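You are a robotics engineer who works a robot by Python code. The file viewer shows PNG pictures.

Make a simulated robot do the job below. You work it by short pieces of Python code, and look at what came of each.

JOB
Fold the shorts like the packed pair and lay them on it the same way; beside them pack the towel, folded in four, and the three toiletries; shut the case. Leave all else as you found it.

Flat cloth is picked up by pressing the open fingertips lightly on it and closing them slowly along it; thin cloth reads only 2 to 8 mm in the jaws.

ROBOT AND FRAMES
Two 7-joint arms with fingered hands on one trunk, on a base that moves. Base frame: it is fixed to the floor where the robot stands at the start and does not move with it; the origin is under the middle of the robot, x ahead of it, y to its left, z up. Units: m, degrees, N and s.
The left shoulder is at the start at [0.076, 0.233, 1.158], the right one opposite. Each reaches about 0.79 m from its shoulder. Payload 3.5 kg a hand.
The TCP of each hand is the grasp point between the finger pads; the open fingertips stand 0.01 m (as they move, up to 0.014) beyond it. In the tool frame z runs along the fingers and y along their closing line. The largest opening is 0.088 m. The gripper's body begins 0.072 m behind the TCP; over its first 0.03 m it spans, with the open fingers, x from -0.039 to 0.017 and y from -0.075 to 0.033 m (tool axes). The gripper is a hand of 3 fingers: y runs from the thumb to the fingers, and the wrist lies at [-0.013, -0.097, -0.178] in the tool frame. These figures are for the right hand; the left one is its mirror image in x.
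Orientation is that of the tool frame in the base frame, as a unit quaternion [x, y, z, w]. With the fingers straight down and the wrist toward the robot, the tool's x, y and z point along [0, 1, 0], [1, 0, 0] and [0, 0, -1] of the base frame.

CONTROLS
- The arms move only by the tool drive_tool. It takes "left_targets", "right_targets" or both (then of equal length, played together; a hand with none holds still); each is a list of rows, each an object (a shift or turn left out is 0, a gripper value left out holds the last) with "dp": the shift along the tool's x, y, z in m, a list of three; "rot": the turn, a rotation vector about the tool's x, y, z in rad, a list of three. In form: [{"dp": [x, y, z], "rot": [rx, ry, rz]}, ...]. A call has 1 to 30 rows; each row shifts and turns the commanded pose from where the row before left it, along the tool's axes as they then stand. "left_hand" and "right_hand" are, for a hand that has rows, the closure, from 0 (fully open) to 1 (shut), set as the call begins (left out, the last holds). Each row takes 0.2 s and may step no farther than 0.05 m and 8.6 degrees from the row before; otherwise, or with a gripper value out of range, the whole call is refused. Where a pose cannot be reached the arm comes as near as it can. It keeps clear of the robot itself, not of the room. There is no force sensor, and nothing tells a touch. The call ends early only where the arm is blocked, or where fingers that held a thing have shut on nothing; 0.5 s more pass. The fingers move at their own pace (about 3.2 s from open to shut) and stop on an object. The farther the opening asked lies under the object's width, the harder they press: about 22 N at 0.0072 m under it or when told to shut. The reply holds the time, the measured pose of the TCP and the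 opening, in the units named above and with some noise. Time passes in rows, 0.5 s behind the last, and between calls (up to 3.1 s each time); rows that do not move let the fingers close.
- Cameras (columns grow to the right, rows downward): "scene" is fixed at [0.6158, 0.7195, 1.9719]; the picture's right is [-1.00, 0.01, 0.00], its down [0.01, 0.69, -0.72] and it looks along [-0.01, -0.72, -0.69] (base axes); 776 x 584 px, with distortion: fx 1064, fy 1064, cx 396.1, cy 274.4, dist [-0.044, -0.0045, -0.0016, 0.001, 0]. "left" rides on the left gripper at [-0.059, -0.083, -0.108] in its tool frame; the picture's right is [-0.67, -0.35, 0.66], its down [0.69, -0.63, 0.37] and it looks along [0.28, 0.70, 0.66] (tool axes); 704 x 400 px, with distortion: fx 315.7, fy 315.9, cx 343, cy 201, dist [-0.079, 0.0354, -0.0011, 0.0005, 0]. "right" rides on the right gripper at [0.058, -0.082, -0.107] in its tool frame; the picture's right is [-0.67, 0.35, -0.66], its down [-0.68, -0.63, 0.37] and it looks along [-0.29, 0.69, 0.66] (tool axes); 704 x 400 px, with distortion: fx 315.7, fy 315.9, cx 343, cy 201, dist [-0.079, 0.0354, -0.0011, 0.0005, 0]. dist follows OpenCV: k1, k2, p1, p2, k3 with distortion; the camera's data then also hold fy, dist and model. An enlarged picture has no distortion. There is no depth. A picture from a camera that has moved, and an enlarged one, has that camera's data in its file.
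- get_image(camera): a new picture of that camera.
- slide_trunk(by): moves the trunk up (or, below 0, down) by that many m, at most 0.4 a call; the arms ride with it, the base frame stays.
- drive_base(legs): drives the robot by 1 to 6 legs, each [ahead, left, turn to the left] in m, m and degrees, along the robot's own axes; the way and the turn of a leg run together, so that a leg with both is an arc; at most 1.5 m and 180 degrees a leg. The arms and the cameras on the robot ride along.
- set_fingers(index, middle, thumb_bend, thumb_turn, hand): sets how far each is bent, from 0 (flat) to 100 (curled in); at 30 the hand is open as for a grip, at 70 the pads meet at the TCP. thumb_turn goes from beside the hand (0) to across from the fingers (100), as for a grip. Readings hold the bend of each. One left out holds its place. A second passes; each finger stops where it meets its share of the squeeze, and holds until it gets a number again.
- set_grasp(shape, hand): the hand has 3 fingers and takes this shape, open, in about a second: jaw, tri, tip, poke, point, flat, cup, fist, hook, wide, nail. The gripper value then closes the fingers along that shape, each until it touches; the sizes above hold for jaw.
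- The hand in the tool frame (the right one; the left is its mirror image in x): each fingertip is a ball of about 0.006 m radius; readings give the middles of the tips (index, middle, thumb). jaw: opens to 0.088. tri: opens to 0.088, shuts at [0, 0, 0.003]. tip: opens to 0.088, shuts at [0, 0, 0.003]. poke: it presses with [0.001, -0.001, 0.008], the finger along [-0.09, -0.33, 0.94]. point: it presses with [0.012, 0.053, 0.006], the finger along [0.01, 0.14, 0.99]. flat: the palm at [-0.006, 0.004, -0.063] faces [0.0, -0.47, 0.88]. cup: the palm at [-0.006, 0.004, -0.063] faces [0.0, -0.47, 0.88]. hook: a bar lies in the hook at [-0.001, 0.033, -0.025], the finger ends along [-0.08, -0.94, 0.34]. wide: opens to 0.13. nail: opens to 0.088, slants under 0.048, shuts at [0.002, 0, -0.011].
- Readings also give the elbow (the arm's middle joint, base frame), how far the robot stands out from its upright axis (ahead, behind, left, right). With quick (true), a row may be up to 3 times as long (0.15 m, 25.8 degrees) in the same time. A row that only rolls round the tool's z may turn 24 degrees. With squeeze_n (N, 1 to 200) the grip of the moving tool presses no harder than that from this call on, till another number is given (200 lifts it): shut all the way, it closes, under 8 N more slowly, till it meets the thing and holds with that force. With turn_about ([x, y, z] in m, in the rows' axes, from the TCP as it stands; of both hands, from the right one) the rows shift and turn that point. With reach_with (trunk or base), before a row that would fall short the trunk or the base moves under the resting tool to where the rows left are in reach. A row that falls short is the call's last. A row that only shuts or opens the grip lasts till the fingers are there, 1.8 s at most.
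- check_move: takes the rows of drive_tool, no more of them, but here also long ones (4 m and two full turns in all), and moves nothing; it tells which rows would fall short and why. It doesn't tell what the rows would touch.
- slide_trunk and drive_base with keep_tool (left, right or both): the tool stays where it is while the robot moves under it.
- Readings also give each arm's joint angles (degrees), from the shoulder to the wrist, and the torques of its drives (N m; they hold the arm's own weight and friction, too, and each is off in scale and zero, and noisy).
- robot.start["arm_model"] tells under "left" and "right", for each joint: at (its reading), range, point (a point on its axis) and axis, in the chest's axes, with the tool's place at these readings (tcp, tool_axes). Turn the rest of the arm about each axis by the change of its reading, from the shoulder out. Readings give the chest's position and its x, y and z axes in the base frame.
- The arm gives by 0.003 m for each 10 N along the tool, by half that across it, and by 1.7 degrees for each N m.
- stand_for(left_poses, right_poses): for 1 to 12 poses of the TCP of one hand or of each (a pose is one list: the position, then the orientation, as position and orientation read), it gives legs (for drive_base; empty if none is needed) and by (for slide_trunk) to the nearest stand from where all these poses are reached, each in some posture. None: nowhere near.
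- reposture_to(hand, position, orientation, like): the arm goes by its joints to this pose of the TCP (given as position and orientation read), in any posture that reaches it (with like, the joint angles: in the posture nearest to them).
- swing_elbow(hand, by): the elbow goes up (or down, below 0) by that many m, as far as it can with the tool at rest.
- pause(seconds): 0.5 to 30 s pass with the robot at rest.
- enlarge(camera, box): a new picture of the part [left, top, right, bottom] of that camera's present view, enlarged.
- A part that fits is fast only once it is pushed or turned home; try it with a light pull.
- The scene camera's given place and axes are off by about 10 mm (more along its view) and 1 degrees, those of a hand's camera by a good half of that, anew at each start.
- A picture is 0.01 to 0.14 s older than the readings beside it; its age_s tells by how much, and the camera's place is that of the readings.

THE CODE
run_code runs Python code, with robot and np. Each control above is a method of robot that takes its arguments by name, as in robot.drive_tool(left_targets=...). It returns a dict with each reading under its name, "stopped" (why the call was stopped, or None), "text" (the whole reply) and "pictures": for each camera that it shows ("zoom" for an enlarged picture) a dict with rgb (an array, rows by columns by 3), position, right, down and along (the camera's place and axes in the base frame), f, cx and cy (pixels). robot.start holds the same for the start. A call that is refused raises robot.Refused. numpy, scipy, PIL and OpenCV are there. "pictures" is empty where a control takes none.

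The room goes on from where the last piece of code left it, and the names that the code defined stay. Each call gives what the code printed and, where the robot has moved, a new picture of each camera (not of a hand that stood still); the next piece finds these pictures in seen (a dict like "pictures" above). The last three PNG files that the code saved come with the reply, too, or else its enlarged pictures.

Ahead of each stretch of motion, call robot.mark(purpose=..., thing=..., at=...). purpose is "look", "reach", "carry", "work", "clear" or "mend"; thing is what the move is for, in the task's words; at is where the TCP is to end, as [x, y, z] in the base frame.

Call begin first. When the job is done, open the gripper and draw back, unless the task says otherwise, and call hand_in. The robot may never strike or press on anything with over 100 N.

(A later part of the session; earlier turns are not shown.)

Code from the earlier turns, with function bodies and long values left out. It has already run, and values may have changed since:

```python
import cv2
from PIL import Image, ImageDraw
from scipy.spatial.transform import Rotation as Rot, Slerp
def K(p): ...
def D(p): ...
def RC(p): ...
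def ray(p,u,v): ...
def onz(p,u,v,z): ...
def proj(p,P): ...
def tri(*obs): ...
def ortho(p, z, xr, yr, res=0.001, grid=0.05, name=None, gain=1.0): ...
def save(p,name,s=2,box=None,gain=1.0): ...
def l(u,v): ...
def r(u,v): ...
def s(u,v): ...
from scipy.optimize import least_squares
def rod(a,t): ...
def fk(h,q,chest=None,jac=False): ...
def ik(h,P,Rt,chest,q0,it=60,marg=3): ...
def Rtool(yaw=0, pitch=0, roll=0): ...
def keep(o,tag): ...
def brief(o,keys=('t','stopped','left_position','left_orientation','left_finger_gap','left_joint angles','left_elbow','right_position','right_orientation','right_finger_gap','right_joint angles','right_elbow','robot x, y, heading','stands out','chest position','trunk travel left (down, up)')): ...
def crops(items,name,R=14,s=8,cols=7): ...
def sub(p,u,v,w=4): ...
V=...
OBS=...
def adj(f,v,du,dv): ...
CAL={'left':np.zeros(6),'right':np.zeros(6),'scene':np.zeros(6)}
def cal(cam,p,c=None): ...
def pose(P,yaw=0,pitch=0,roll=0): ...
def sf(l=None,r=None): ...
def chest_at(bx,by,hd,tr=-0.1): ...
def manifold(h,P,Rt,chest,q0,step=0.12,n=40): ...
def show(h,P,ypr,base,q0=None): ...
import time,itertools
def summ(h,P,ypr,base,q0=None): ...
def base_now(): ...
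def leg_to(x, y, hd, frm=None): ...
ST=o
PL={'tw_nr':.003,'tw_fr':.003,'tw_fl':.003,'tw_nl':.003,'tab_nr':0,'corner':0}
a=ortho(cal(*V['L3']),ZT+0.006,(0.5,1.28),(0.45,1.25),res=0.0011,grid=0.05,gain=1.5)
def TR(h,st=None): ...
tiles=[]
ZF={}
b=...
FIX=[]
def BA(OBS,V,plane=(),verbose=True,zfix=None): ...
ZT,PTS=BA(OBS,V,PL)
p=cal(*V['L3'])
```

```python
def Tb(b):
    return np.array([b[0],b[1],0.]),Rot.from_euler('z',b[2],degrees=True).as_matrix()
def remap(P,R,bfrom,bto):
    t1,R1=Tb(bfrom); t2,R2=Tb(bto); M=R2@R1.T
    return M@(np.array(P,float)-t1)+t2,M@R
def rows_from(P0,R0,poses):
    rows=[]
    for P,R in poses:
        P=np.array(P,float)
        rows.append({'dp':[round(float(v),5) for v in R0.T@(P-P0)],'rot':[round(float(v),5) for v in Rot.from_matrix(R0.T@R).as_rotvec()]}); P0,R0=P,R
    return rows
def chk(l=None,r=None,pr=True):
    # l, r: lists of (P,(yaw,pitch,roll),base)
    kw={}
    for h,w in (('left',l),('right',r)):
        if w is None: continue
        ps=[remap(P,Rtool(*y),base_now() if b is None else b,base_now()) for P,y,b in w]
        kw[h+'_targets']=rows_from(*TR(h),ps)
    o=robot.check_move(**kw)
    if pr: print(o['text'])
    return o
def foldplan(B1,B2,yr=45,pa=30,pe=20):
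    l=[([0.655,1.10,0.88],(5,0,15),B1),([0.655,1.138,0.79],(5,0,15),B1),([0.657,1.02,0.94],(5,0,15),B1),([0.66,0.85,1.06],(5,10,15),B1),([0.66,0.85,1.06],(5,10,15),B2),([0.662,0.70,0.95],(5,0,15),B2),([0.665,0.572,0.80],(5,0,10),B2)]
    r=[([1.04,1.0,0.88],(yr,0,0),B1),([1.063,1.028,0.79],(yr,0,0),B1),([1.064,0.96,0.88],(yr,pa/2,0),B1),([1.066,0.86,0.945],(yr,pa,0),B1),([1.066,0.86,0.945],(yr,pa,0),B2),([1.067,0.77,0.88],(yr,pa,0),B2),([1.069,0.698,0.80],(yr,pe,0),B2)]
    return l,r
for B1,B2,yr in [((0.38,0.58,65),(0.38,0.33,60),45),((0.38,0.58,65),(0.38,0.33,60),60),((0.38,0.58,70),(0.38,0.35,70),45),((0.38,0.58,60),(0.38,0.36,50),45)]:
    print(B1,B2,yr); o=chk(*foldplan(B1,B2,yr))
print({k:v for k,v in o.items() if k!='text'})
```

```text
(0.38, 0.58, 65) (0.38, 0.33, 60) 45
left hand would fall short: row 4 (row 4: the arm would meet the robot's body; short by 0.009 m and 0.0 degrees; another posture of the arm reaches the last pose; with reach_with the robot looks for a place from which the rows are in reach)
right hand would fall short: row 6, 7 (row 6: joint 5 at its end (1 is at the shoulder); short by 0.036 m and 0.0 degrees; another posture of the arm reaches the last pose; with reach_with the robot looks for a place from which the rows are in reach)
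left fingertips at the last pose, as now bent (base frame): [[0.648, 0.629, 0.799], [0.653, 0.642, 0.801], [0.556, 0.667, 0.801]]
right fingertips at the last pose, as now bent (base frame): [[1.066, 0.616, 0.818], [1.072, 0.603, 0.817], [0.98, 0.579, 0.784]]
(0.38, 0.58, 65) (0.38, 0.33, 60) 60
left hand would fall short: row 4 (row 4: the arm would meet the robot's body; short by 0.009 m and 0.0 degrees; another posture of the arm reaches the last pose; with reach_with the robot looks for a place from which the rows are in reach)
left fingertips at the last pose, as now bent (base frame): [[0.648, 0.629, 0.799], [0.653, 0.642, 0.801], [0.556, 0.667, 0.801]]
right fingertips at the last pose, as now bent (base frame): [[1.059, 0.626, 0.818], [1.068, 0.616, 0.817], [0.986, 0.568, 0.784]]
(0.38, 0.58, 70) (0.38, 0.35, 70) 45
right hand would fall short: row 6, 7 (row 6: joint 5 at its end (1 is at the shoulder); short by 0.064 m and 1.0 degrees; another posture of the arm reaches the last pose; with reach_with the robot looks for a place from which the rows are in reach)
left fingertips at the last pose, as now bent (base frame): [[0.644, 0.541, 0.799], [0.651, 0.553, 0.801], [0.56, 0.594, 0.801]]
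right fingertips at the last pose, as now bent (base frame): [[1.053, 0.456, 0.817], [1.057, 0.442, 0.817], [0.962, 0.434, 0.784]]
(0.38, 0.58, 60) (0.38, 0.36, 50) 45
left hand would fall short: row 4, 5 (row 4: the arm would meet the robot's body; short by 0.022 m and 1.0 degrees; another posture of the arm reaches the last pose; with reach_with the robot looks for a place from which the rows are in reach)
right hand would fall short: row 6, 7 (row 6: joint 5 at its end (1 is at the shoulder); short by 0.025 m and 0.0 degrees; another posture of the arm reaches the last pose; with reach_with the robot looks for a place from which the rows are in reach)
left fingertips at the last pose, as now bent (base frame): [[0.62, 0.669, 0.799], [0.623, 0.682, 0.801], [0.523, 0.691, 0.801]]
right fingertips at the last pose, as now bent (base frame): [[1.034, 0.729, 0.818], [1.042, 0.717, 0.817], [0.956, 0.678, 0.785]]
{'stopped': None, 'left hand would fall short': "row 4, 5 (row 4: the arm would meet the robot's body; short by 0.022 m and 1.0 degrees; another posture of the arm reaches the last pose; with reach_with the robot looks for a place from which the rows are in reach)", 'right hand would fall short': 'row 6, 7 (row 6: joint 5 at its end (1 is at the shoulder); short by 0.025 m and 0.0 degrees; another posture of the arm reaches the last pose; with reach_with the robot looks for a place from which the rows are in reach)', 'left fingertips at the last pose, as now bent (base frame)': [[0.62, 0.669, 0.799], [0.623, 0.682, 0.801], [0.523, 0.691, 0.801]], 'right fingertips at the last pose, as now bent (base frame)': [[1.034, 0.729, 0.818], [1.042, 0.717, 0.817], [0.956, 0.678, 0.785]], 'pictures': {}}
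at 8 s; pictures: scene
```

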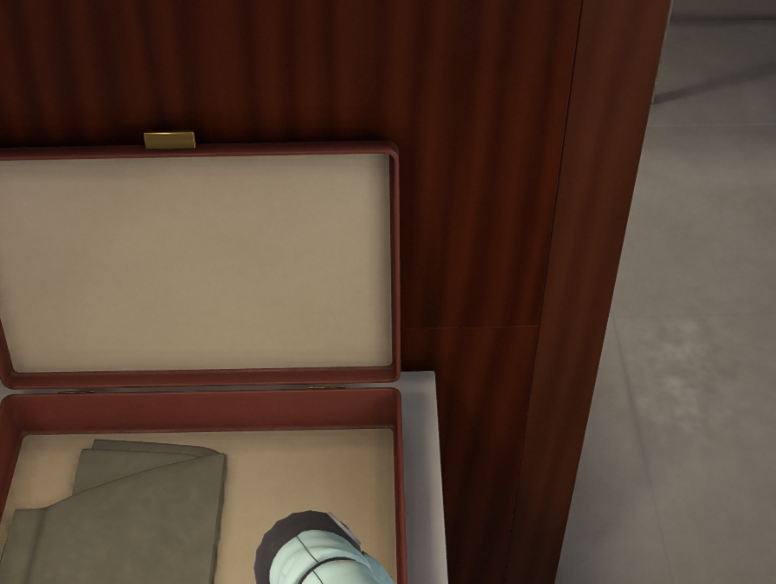

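```python
def chk(l=None,r=None,pr=True):
    kw={}
    for h,w in (('left',l),('right',r)):
        if w is None: continue
        ps=[remap(P,Rtool(*y),base_now() if b is None else b,base_now()) for P,y,b in w]
        kw[h+'_targets']=rows_from(*TR(h),ps)
    o=robot.check_move(**kw)
    msg=[(k.split()[0]+': '+str(v).split('; another')[0].split('; with reach')[0]) for k,v in o.items() if 'short' in k]
    if pr: print('   ',msg if msg else 'ok')
    return msg
for B1,dy,yr,ye,re in itertools.product([(0.38,0.58,65),(0.37,0.58,70)],[0.2,0.26],[55],[5,-15],[0]):
    B2=(B1[0],B1[1]-dy,B1[2]); yc=0.851+dy/2
    l=[([0.655,1.10,0.88],(5,0,15),B1),([0.655,1.138,0.79],(5,0,15),B1),([0.657,1.06,0.9],(5,0,10),B1),([0.66,yc,1.02],(5,0,0),B1),([0.662,0.65,0.9],(ye,0,re),B2),([0.665,0.572,0.80],(ye,0,re),B2),([0.665,0.55,0.88],(ye,0,re),B2)]
    r=[([1.04,1.0,0.88],(yr,0,0),B1),([1.063,1.028,0.79],(yr,0,0),B1),([1.064,1.0,0.84],(yr,5,0),B1),([1.066,yc,0.89],(yr,10,0),B1),([1.067,0.73,0.85],(yr,10,0),B2),([1.069,0.698,0.80],(yr,10,0),B2),([1.069,0.67,0.88],(yr,10,0),B2)]
    print(B1,dy,yr,ye,re); chk(l,r)
for B1 in [(0.38,0.58,65),(0.37,0.58,70),(0.38,0.56,65)]:
    print(B1,summ('left',[0.655,1.138,0.79],(5,0,15),B1)); print(summ('left',[0.655,1.10,0.9],(5,0,15),B1));print(summ('left',[0.66,0.96,1.02],(5,0,0),B1))
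```

```text
(0.38, 0.58, 65) 0.2 55 5 0
    ["left: row 7 (row 7: the arm would meet the robot's body; short by 0.008 m and 0.0 degrees; the last pose is in reach with the trunk moved by 0.05 m"]
(0.38, 0.58, 65) 0.2 55 -15 0
    ok
(0.38, 0.58, 65) 0.26 55 5 0
    ok
(0.38, 0.58, 65) 0.26 55 -15 0
    ok
(0.37, 0.58, 70) 0.2 55 5 0
    ["left: row 7 (row 7: the arm would meet the robot's body; short by 0.023 m and 0.0 degrees; the last pose is in reach with the trunk moved by 0.05 m"]
(0.37, 0.58, 70) 0.2 55 -15 0
    ok
(0.37, 0.58, 70) 0.26 55 5 0
    ok
(0.37, 0.58, 70) 0.26 55 -15 0
    ok
(0.38, 0.58, 65) {'n': 35, 'marg': 58, 'q': [85, 35, -62, 86, 75, -69, 24], 'el': [0.28, 1.07, 0.95], 'ymax': np.float64(1.08), 'ymin': np.float64(0.89)}
{'n': 29, 'marg': 49, 'q': [86, 30, -43, 95, 83, -98, 35], 'el': [0.3, 1.07, 0.96], 'ymax': np.float64(1.08), 'ymin': np.float64(0.9)}
{'n': 22, 'marg': 43, 'q': [99, 22, -35, 101, 110, -120, 68], 'el': [0.36, 1.06, 1.02], 'ymax': np.float64(1.07), 'ymin': np.float64(0.92)}
(0.37, 0.58, 70) {'n': 26, 'marg': 52, 'q': [104, 29, -88, 76, 84, -47, 23], 'el': [0.28, 1.06, 1.03], 'ymax': np.float64(1.06), 'ymin': np.float64(0.9)}
{'n': 26, 'marg': 56, 'q': [114, 34, -81, 86, 93, -61, 31], 'el': [0.27, 1.06, 1.09], 'ymax': np.float64(1.06), 'ymin': np.float64(0.91)}
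{'n': 21, 'marg': 51, 'q': [117, 29, -59, 93, 112, -86, 53], 'el': [0.3, 1.05, 1.11], 'ymax': np.float64(1.05), 'ymin': np.float64(0.92)}
(0.38, 0.56, 65) {'n': 35, 'marg': 62, 'q': [100, 39, -84, 82, 82, -49, 24], 'el': [0.28, 1.06, 1.03], 'ymax': np.float64(1.06), 'ymin': np.float64(0.88)}
{'n': 28, 'marg': 53, 'q': [90, 34, -49, 91, 85, -90, 31], 'el': [0.29, 1.06, 0.98], 'ymax': np.float64(1.06), 'ymin': np.float64(0.89)}
{'n': 22, 'marg': 46, 'q': [101, 27, -39, 98, 110, -111, 62], 'el': [0.34, 1.05, 1.04], 'ymax': np.float64(1.05), 'ymin': np.float64(0.92)}
at 8 s; pictures: scene
```

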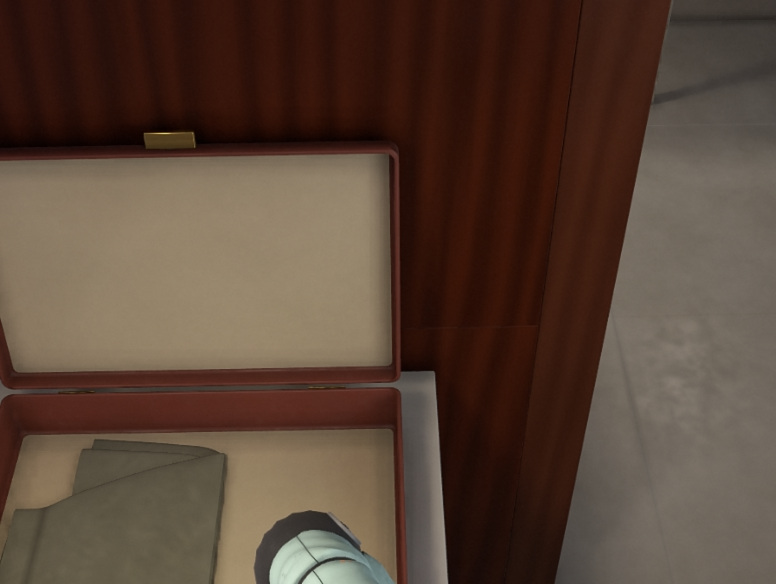

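```python
from scipy.interpolate import PchipInterpolator, CubicSpline
CMD={}
def sync():
    for h in ('left','right'): CMD[h]=TR(h)
def asR(y): return Rtool(*y) if np.ndim(y)==1 else np.array(y)
def curve(h,way,kind='pchip'):
    P0,R0=CMD[h]; Ps=[P0]+[np.array(w[0],float) for w in way]; Rs=[R0]
    for w in way: Rs.append(Rs[-1] if len(w)<2 or w[1] is None else asR(w[1]))
    return np.array(Ps),Rs
def plan(ways,v=0.035,w=6.0,n=None,ease=True):
    # ways: {hand:[(P,(yaw,pitch,roll)),...]}; hands with equally many points pass them together
    C={h:curve(h,ways[h]) for h in ways}
    def seg(Ps,Rs): return np.array([max(np.linalg.norm(Ps[i+1]-Ps[i])/v,np.degrees(Rot.from_matrix(Rs[i].T@Rs[i+1]).magnitude())/w,1e-3) for i in range(len(Ps)-1)])
    sg={h:seg(*C[h]) for h in C}
    if len({len(s) for s in sg.values()})==1:
        m=np.max(list(sg.values()),0); sg={h:m for h in sg}
    tot=max(s.sum() for s in sg.values())
    N=n or max(1,int(np.ceil(tot*(1.18 if ease else 1))))
    while True:
        u=np.arange(1,N+1)/N
        if ease and N>3:
            a=0.15; tt=np.linspace(0,1,401); vel=np.clip(np.minimum(tt,1-tt)/a,0.15,1); cs=np.cumsum(vel); cs=(cs-cs[0])/(cs[-1]-cs[0]); u=np.interp(u,tt,cs)
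        out={}; ok=True
        for h in C:
            Ps,Rs=C[h]; t=np.r_[0,np.cumsum(sg[h])]; t/=t[-1]
            pp=PchipInterpolator(t,Ps)(u) if len(Ps)>2 else Ps[0]+np.outer(u,Ps[1]-Ps[0])
            rr=Slerp(t,Rot.from_matrix(Rs))(np.clip(u,0,1)).as_matrix()
            out[h]=list(zip(pp,rr))
            for r in rows_from(*CMD[h],out[h]):
                if np.linalg.norm(r['dp'])>0.0495 or np.degrees(np.linalg.norm(r['rot']))>8.4: ok=False
        if ok: return out
        N+=1
def play(out,hold=0,check=True,**kw):
    global ST
    N=len(next(iter(out.values())))
    for h in out: out[h]=out[h]+[out[h][-1]]*hold
    N+=hold
    if check and N<=30:
        o=robot.check_move(**{h+'_targets':rows_from(*CMD[h],out[h]) for h in out})
        msg=[k+': '+str(v) for k,v in o.items() if 'short' in k]
        if msg: print('NOT MOVED',msg); return None
    for i in range(0,N,30):
        a={h+'_targets':rows_from(*CMD[h],out[h][i:i+30]) for h in out}
        o=robot.drive_tool(**a,**kw); ST=o
        if o['stopped']:
            print('STOPPED',o['stopped']); sync(); return o
        for h in out: CMD[h]=out[h][i:i+30][-1]
    for h in out:
        P,R=TR(h); print(h,'at',P,'err mm',np.round((P-CMD[h][0])*1000,1),'deg',round(np.degrees(Rot.from_matrix(R.T@CMD[h][1]).magnitude()),1),'gap',o[h+'_finger_gap'],'q',o[h+'_joint angles'],'elbow',o[h+'_elbow'])
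    extra=[l for l in o['text'].split('\n') if l.split(':')[0] not in robot.start and l.strip()]
    if extra: print(extra)
    return o
def go(l=None,r=None,v=0.035,w=6.0,n=None,ease=True,hold=0,check=True,**kw):
    ways={}
    if l is not None: ways['left']=l
    if r is not None: ways['right']=r
    return play(plan(ways,v,w,n,ease),hold,check,**kw)
def drive(x,y,hd,**kw):
    global ST
    o=robot.drive_base(legs=[leg_to(x,y,hd)],**kw); ST=o; sync()
    print('base',o['robot x, y, heading'],'stopped',o['stopped'],'L',o['left_position'],o['left_finger_gap'],o['left_elbow'],'R',o['right_position'],o['right_finger_gap'],o['right_elbow'])
    return o
sync()
B1=(0.37,0.565,68)
pl=remap([0.645,1.07,0.92],Rtool(5,0,15),B1,base_now()); pr=remap([1.035,0.995,0.90],Rtool(55,0,0),B1,base_now())
print(pl[0],pr[0])
robot.mark(purpose='reach',thing='shorts',at=[0.655,1.138,0.79])
o=go([pl],[pr],v=0.042,w=7)
if o is not None and not o['stopped']: drive(*B1)
```

```text
[0.7496 0.826  0.92  ] [1.0368 0.5517 0.9   ]
left at [0.7489 0.8248 0.9205] err mm [-0.7 -1.2  0.5] deg 0.3 gap 0.0877 q [104.8, 36.5, -65.5, 95.0, 91.1, -78.2, 38.2] elbow [0.424, 1.021, 1.059]
right at [1.0355 0.5518 0.9026] err mm [-1.3  0.1  2.6] deg 0.3 gap 0.0878 q [91.9, 90.0, -74.1, 84.6, -117.3, 64.8, -161.3] elbow [0.745, 0.295, 1.092]
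["left joints allow a turn about the tool's z of: [90.0, -100.0]", "right joints allow a turn about the tool's z of: [110.0, 0.0]"]
base [0.3709, 0.5662, 68.4] stopped None L [0.6447, 1.0709, 0.9196] 0.0877 [0.265, 1.058, 1.058] R [1.033, 0.9971, 0.9021] 0.0878 [0.928, 0.624, 1.092]
at 14 s; pictures: scene, right, left
```

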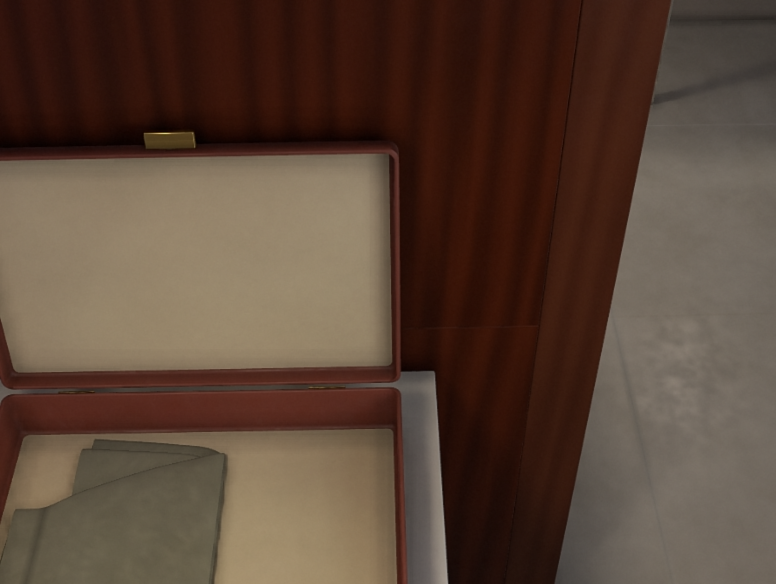

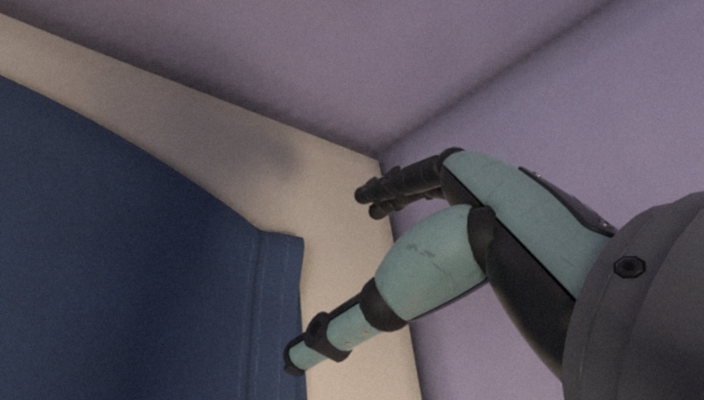

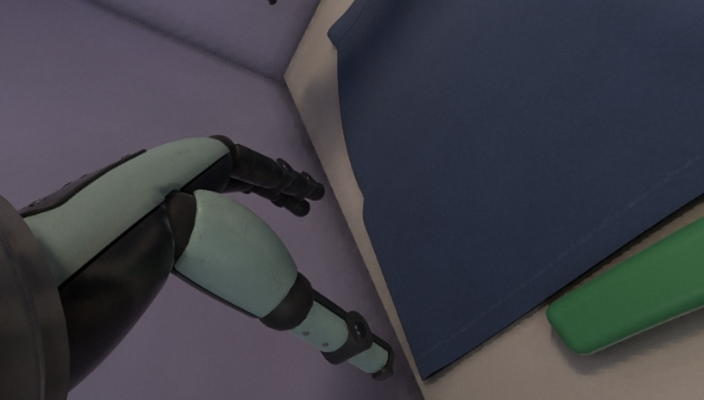

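```python
S4=dict(seen); V['L4']=('left',S4['left']); V['R4']=('right',S4['right'])
pL=cal(*V['L4']); pR=cal(*V['R4'])
print('hem corner',tri((pL,422,378),),) if False else None
for z in (0.778,0.784,0.79): print(z,'hem corner',onz(pL,422,378,z),'waist corner',onz(pR,303,238,z),onz(pR,262,231,z))
print('waist corner tri',tri((pR,303,238),(pL,328,34)),tri((pR,303,238),(cal(*V['L3']),*OBS['sh_wL']['L3'])))
print('room corner',tri((pR,377,159),(pL,284,77)))
print('wall',[onz(pL,u,v,0.778) for u,v in [(424,398),(380,303),(340,210)]])
a=ortho(pL,0.783,(0.53,0.85),(0.98,1.22),res=0.0004,grid=0.02,gain=1.9)
b=ortho(pR,0.786,(0.9,1.22),(0.94,1.2),res=0.0004,grid=0.02,gain=1.7)
Image.fromarray(np.hstack([a[:800],b[:800]])).save('o.png')
```

```text
0.778 hem corner [0.6119 1.1709 0.778 ] waist corner [1.0977 1.0568 0.778 ] [1.054  1.0571 0.778 ]
0.784 hem corner [0.6107 1.1658 0.784 ] waist corner [1.0934 1.0544 0.784 ] [1.0508 1.0547 0.784 ]
0.79 hem corner [0.6095 1.1607 0.79  ] waist corner [1.0891 1.052  0.79  ] [1.0477 1.0523 0.79  ]
waist corner tri (array([1.0863, 1.0502, 0.794 ]), [0.0002, 0.0002]) (array([1.0869, 1.0509, 0.7932]), [0.0002, 0.0002])
room corner (array([1.2327, 1.1927, 0.7757]), [0.0004, 0.0004])
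wall [array([0.5984, 1.1776, 0.778 ]), array([0.6894, 1.1823, 0.778 ]), array([0.8226, 1.1848, 0.778 ])]
at 14 s; pictures: o.png
```

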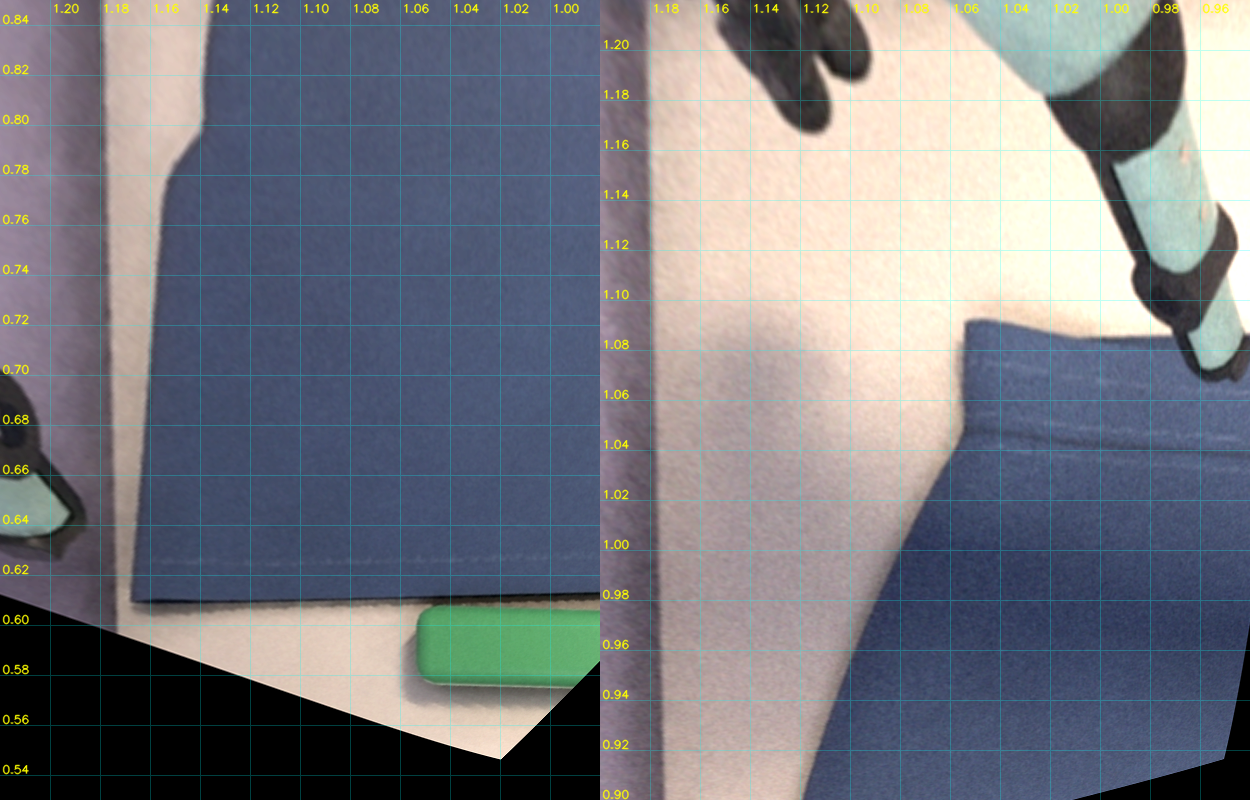

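```python
def tips(h,st=None):
    st=ST if st is None else st
    P,R=TR(h,st); return np.array(st[h+'_fingertips'])@R.T+P
robot.mark(purpose='reach',thing='shorts',at=[0.637,1.14,0.797])
o=go([([0.638,1.13,0.84],(3,0,15)),([0.637,1.14,0.798],(3,0,15))],[([1.053,1.026,0.84],(54,0,0)),([1.057,1.031,0.798],(54,0,0))],v=0.025,left_hand=0.3,right_hand=0.3)
for h in ('left','right'): print(h,ST[h+'_fingertips'],'\n',tips(h),ST[h+'_joint torques'],ST[h+'_bend'])
```

```text
left at [0.6364 1.1394 0.7988] err mm [-0.6 -0.6  0.8] deg 0.1 gap 0.0596 q [90.3, 33.6, -66.2, 82.1, 80.3, -63.3, 17.4] elbow [0.254, 1.055, 0.978]
right at [1.0571 1.03   0.7987] err mm [ 0.1 -1.   0.7] deg 0.3 gap 0.0599 q [82.8, 77.6, -75.0, 69.6, -117.4, 52.5, -158.4] elbow [0.925, 0.672, 1.04]
["left joints allow a turn about the tool's z of: [70.0, -130.0]", "right joints allow a turn about the tool's z of: [80.0, 0.0]"]
left [[-0.005, 0.0373, 0.0031], [0.0098, 0.0356, 0.0032], [-0.0002, -0.0376, 0.0021]] 
 [[0.6739 1.1374 0.7945]
 [0.6714 1.1516 0.7983]
 [0.5988 1.1377 0.7967]] [14.39, 4.1, 6.0, 1.2, -0.18, 0.33, -0.14] [42.0, 42.0, 44.0, 99.0]
right [[0.0051, 0.0371, 0.0029], [-0.0089, 0.0375, 0.0032], [0.0008, -0.0378, 0.0023]] 
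 [[1.0748 1.063  0.7957]
 [1.0864 1.055  0.7954]
 [1.0342 0.9999 0.7965]] [11.86, 6.36, 5.51, -1.19, -0.12, -0.27, 0.01] [42.0, 42.0, 44.0, 99.0]
at 16 s; pictures: scene, right, left
```

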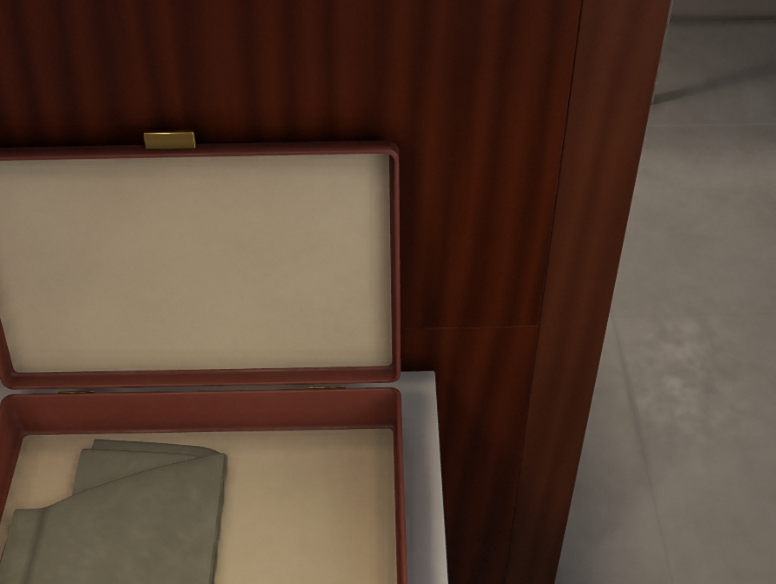

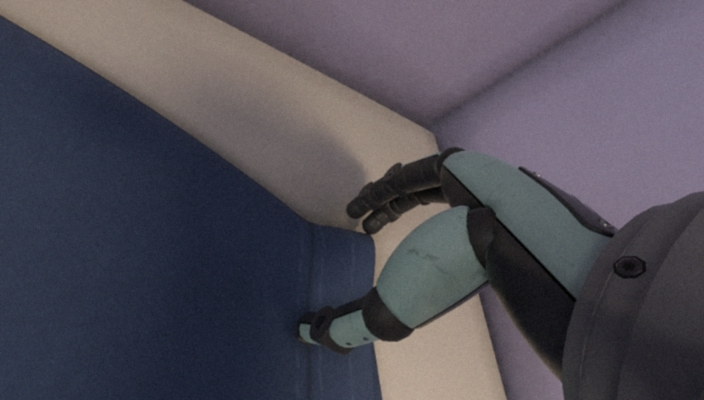

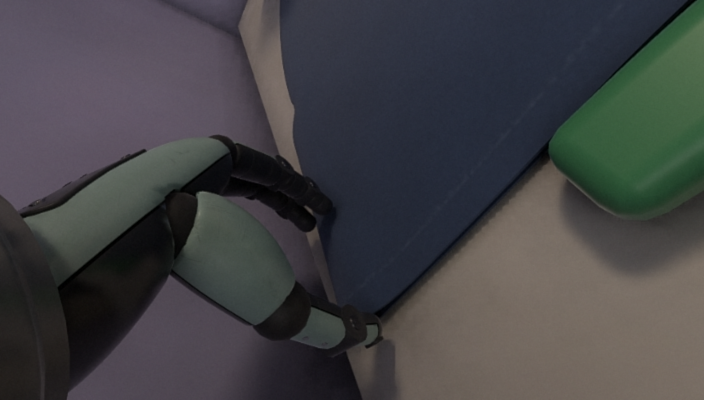

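```python
def rep(hs=('left','right')):
    for h in hs: print('  ',h,'dz mm',round((TR(h)[0][2]-CMD[h][0][2])*1000,1),'tips z',tips(h)[:,2],'tq',ST[h+'_joint torques'],ST[h+'_bend'])
o=go([([0.637,1.14,0.790],None)],[([1.058,1.035,0.790],None)],n=2,check=False); rep()
o=go([([0.637,1.14,0.787],None)],[([1.058,1.035,0.787],None)],n=1,check=False); rep()
```

```text
left at [0.6364 1.1394 0.7916] err mm [-0.6 -0.6  1.6] deg 0.4 gap 0.0596 q [89.4, 33.3, -66.3, 81.7, 79.2, -62.3, 17.0] elbow [0.254, 1.054, 0.973]
right at [1.0573 1.034  0.7903] err mm [-0.7 -1.   0.3] deg 0.3 gap 0.0599 q [82.2, 76.0, -75.0, 67.7, -117.2, 51.7, -158.5] elbow [0.923, 0.678, 1.034]
["left joints allow a turn about the tool's z of: [60.0, -130.0]", "right joints allow a turn about the tool's z of: [80.0, 0.0]"]
   left dz mm 1.6 tips z [0.7875 0.7913 0.7893] tq [12.47, 3.02, 4.58, 0.63, -0.05, -0.05, -0.19] [42.0, 42.0, 44.0, 99.0]
   right dz mm 0.3 tips z [0.7873 0.787  0.7881] tq [12.9, 6.31, 5.2, -1.19, -0.01, -0.14, -0.01] [42.0, 42.0, 44.0, 99.0]
left at [0.6367 1.1392 0.791 ] err mm [-0.3 -0.8  4. ] deg 0.7 gap 0.0592 q [89.2, 33.1, -66.3, 81.4, 78.9, -61.8, 16.9] elbow [0.254, 1.053, 0.972]
right at [1.0577 1.0337 0.7901] err mm [-0.3 -1.3  3.1] deg 0.4 gap 0.0639 q [82.1, 75.7, -75.0, 67.1, -116.8, 51.6, -159.1] elbow [0.922, 0.679, 1.033]
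["left joints allow a turn about the tool's z of: [60.0, -130.0]", "right joints allow a turn about the tool's z of: [80.0, 0.0]"]
   left dz mm 4.0 tips z [0.7879 0.7909 0.7886] tq [10.91, 2.23, 3.07, 0.67, 0.14, -0.31, -0.21] [42.0, 42.0, 44.0, 99.0]
   right dz mm 3.1 tips z [0.787  0.7867 0.7869] tq [10.19, 5.58, 3.59, -1.13, 0.04, 0.17, -0.13] [42.0, 42.0, 40.0, 99.0]
at 18 s; pictures: scene, right, left
```

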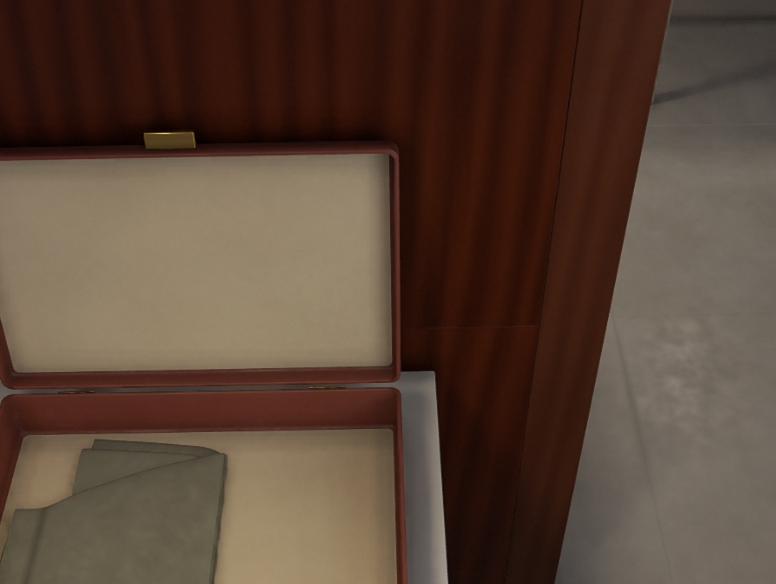

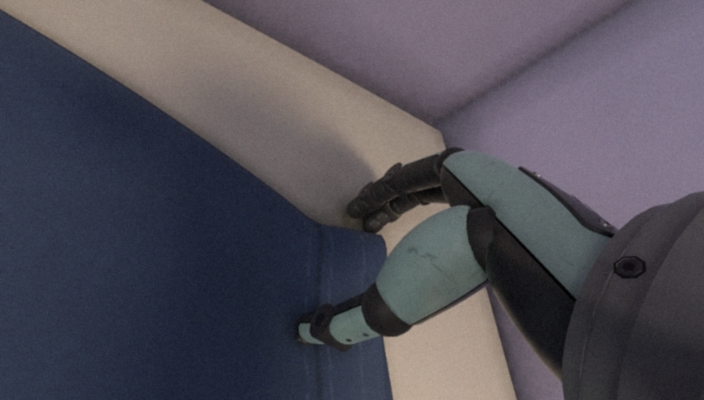

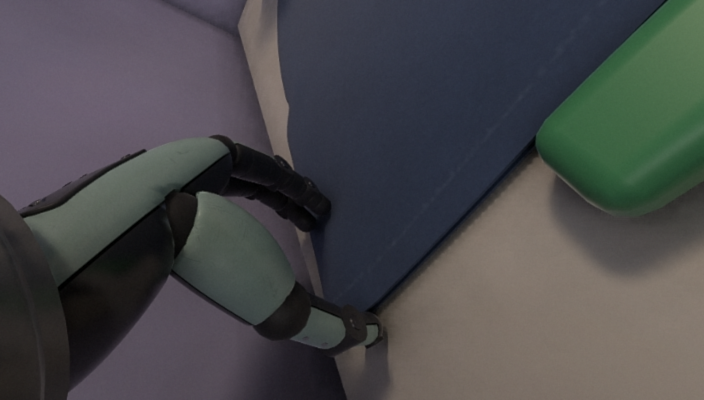

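```python
def pinch(spec,z,n=11,hold=3,**kw):
    # spec: {hand: shift along the tool's level y while the fingers shut}
    out={}
    for h,s in spec.items():
        P,R=CMD[h]; d=R[:,1].copy(); d[2]=0; d/=np.linalg.norm(d); zz=z[h] if isinstance(z,dict) else z
        out[h]=[(np.r_[(P+d*s*(i+1)/n)[:2],zz],R) for i in range(n)]
    return play(out,hold=hold,check=False,**{h+'_hand':1.0 for h in spec},**kw)
robot.mark(purpose='work',thing='shorts',at=[0.665,1.14,0.789])
o=pinch({'left':0.028,'right':-0.028},{'left':0.7890,'right':0.7885}); rep()
print(ST['left_fingertips'],ST['right_fingertips'])
```

```text
left at [0.6655 1.1407 0.7931] err mm [ 0.5 -0.8  4.1] deg 0.4 gap 0.0 q [91.5, 27.6, -66.2, 73.9, 79.9, -61.7, 14.5] elbow [0.285, 1.046, 0.974]
right at [1.0404 1.0117 0.7913] err mm [-1.1 -0.6  2.8] deg 0.2 gap 0.0 q [80.7, 81.3, -75.3, 78.0, -121.3, 51.7, -151.2] elbow [0.929, 0.652, 1.044]
["left joints allow a turn about the tool's z of: [50.0, -120.0]", "right joints allow a turn about the tool's z of: [100.0, -10.0]"]
   left dz mm 4.1 tips z [0.7879 0.7914 0.7892] tq [10.85, 3.33, 2.53, 0.59, 0.33, -0.58, -0.2] [69.0, 71.0, 70.0, 100.0]
   right dz mm 2.8 tips z [0.7884 0.7877 0.7886] tq [9.03, 5.9, 4.22, -1.23, -0.03, 0.07, -0.04] [71.0, 71.0, 68.0, 100.0]
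[[-0.006, 0.0037, 0.0038], [0.0079, 0.0018, 0.0039], [-0.0009, -0.0068, 0.0038]] [[0.0045, 0.0, 0.0029], [-0.0078, 0.0009, 0.0036], [-0.0006, -0.0093, 0.0027]]
at 21 s; pictures: scene, right, left
```

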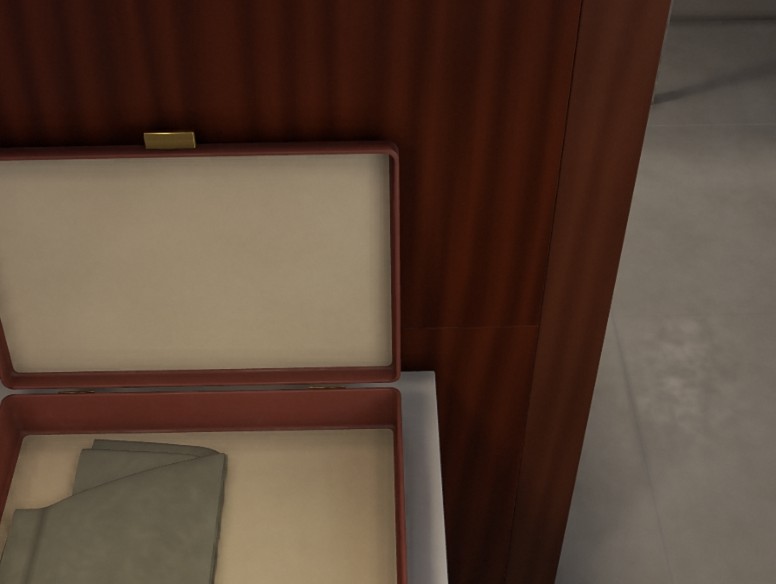

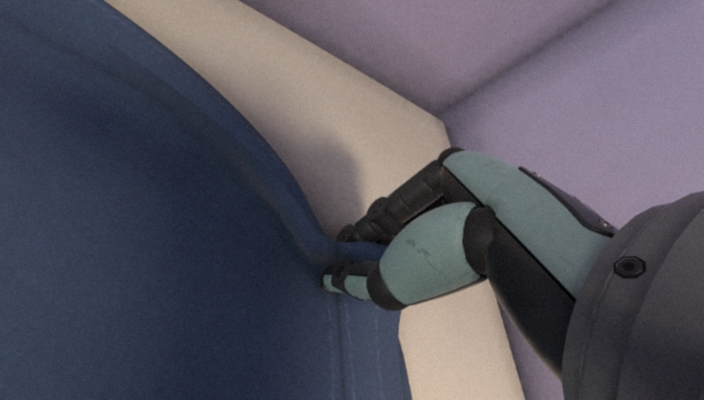

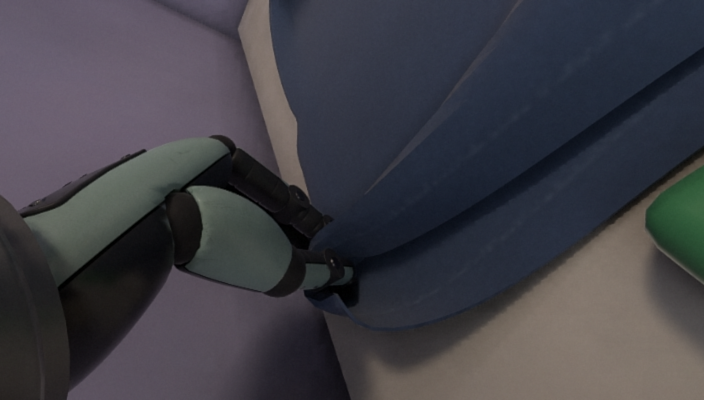

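```python
def zoom(cam,box,name,gain=2.0,s=1.5):
    z=robot.enlarge(camera=cam,box=box)['pictures']['zoom']; save(z,name,s,gain=gain); return z
zoom('left',[250,170,470,340],'z1.png',2.6); zoom('right',[260,190,440,330],'z2.png',2.0);
```

```text
at 21 s; pictures: z1.png, z2.png
```

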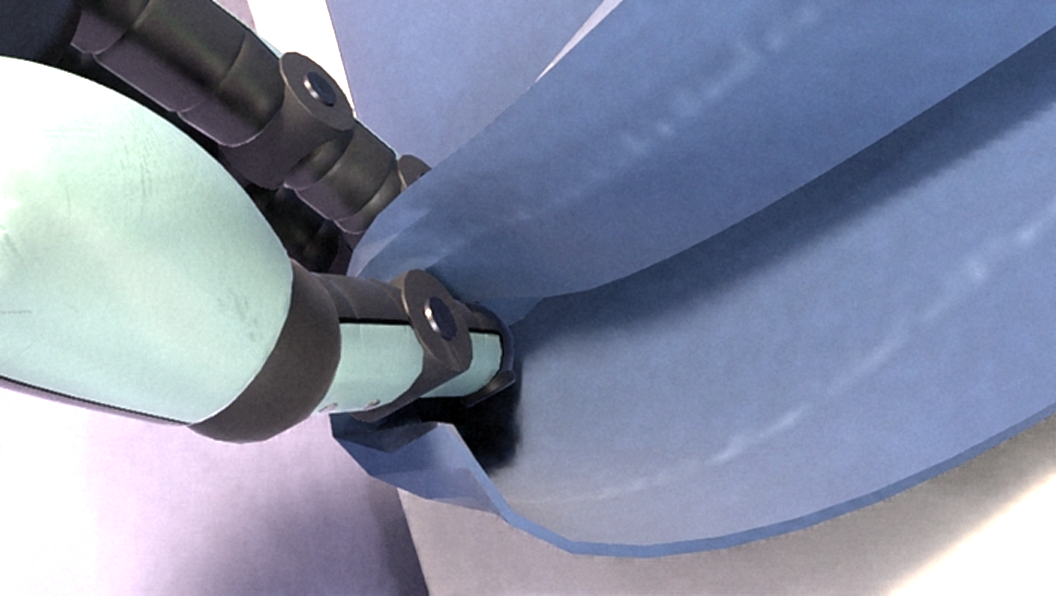

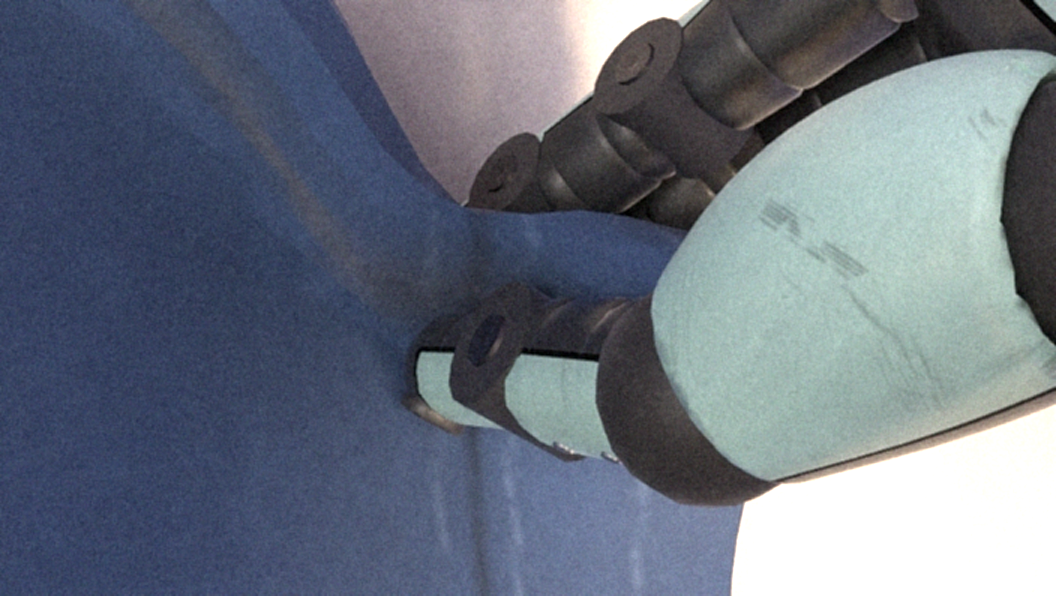

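```python
robot.mark(purpose='work',thing='shorts',at=[0.668,0.99,0.99])
o=go([([0.666,1.125,0.83],(3,0,15)),([0.667,1.085,0.89],(3,0,12))],[([1.041,1.006,0.815],(54,0,0)),([1.042,0.998,0.84],(55,4,0))],v=0.02)
```

```text
left at [0.6673 1.0841 0.8899] err mm [ 0.3 -0.9 -0.1] deg 0.3 gap 0.0 q [100.8, 31.3, -63.9, 85.8, 90.2, -74.9, 29.6] elbow [0.284, 1.053, 1.03]
right at [1.0412 0.9968 0.8405] err mm [-0.8 -1.2  0.5] deg 0.2 gap 0.0 q [82.2, 89.1, -73.3, 86.6, -122.8, 52.2, -149.5] elbow [0.932, 0.619, 1.069]
["left joints allow a turn about the tool's z of: [70.0, -110.0]", "right joints allow a turn about the tool's z of: [120.0, -10.0]"]
at 24 s; pictures: scene, right, left
```

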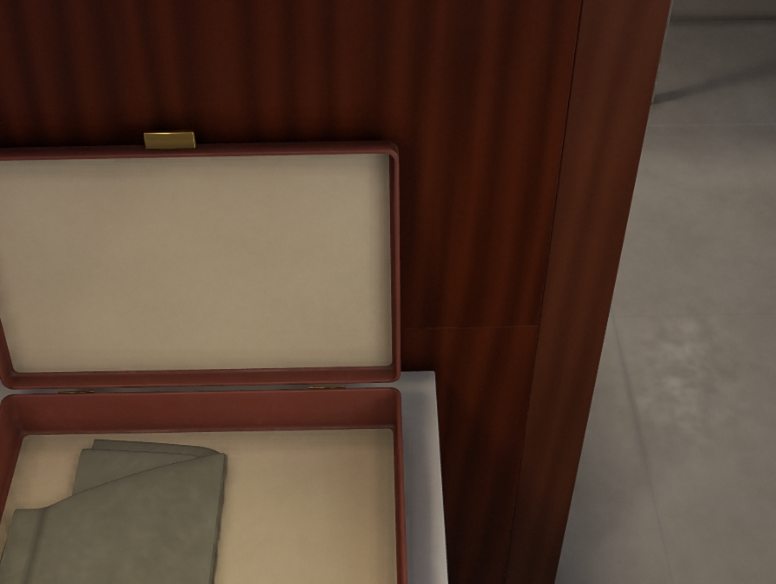

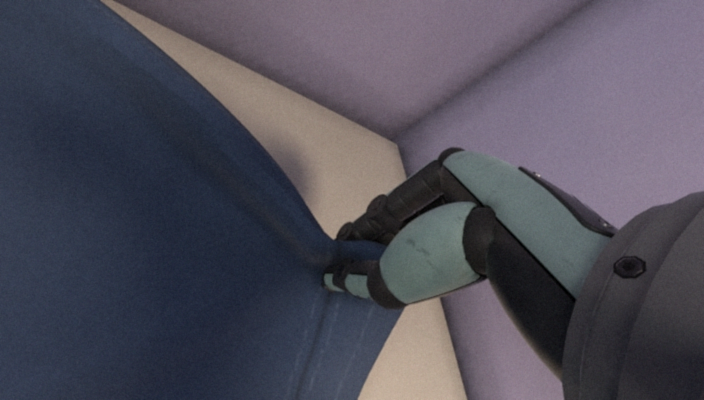

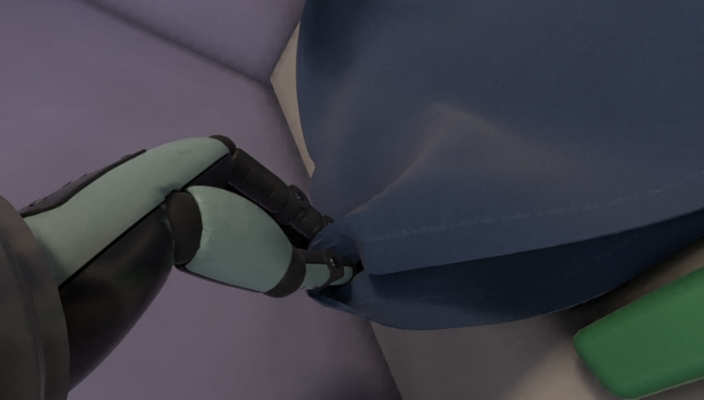

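```python
robot.mark(purpose='work',thing='shorts',at=[0.67,0.74,1.015])
o=go([([0.668,1.03,0.965],(3,0,8)),([0.669,0.98,1.015],(3,0,5))],[([1.042,0.99,0.848],(55,7,0)),([1.043,0.982,0.852],(56,10,0))],v=0.028)
if o is not None and not o['stopped']:
    b=base_now(); drive(b[0]+0.003,b[1]-0.24,b[2])
```

```text
left at [0.668  0.9786 1.0164] err mm [-1.  -1.4  1.4] deg 0.1 gap 0.0 q [116.9, 31.9, -60.3, 92.4, 109.9, -85.8, 47.6] elbow [0.301, 1.038, 1.118]
right at [1.0421 0.981  0.8528] err mm [-0.9 -1.   0.8] deg 0.3 gap 0.0 q [78.9, 94.9, -71.9, 93.9, -127.8, 45.8, -141.3] elbow [0.932, 0.59, 1.079]
["left joints allow a turn about the tool's z of: [80.0, -100.0]", "right joints allow a turn about the tool's z of: [140.0, -10.0]"]
base [0.372, 0.3307, 68.6] stopped None L [0.6718, 0.7445, 1.0162] 0.0 [0.304, 0.804, 1.118] R [1.0463, 0.7465, 0.852] 0.0 [0.936, 0.355, 1.078]
at 29 s; pictures: scene, right, left
```

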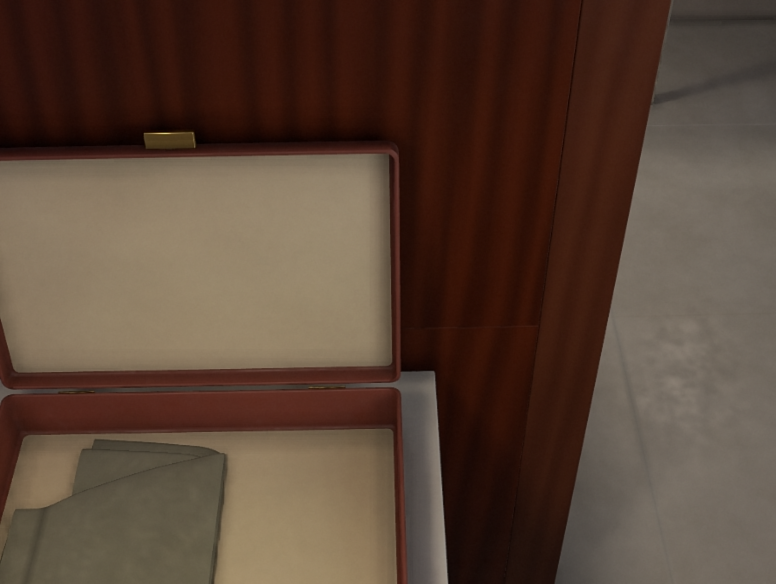

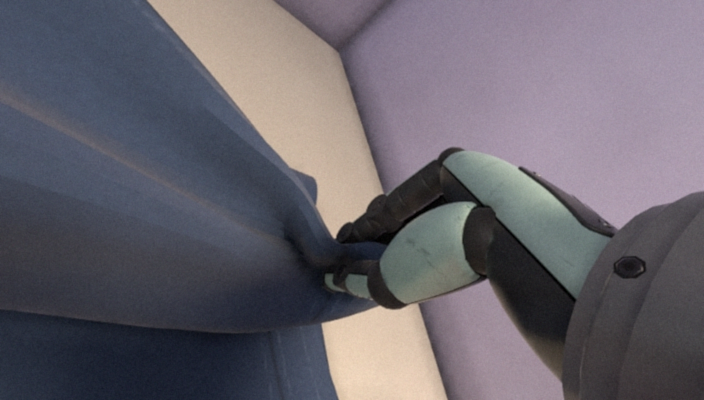

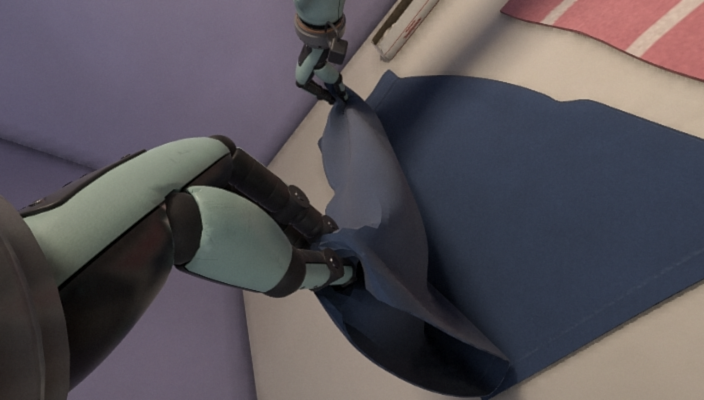

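```python
S5=dict(seen); pL=cal('left',S5['left']); pR=cal('right',S5['right'])
print('waist R corner',onz(pL,389,70,0.788),'inner corner of upper leg',onz(pL,511,362,0.787),'waist centre',onz(pR,316,190,0.79))
ortho(pL,0.783,(0.53,1.2),(0.45,1.0),res=0.0007,grid=0.05,gain=1.7,name='o.png');
zoom('left',[280,40,580,400],'z1.png',1.9,2);
for ye,re in ((-15,0),(-10,15),(0,20),(10,25),(-20,25),(-30,30)):
    print(ye,re); chk([([0.675,0.65,0.93],(ye/2,0,re/2),None),([0.678,0.565,0.805],(ye,0,re),None),([0.678,0.53,0.81],(ye,0,re),None)],[([1.046,0.73,0.835],(58,18,0),None),([1.046,0.715,0.805],(60,25,0),None),([1.046,0.66,0.81],(60,25,0),None)])
```

```text
waist R corner [1.0873 0.6638 0.788 ] inner corner of upper leg [0.6318 0.7691 0.787 ] waist centre [1.1032 0.8461 0.79  ]
-15 0
    ok
-10 15
    ok
0 20
    ok
10 25
    ["left: row 3 (row 3: the arm would meet the robot's body; short by 0.008 m and 0.0 degrees; the last pose is in reach with the trunk moved by 0.05 m"]
-20 25
    ok
-30 30
    ok
at 29 s; pictures: scene, o.png, z1.png
```

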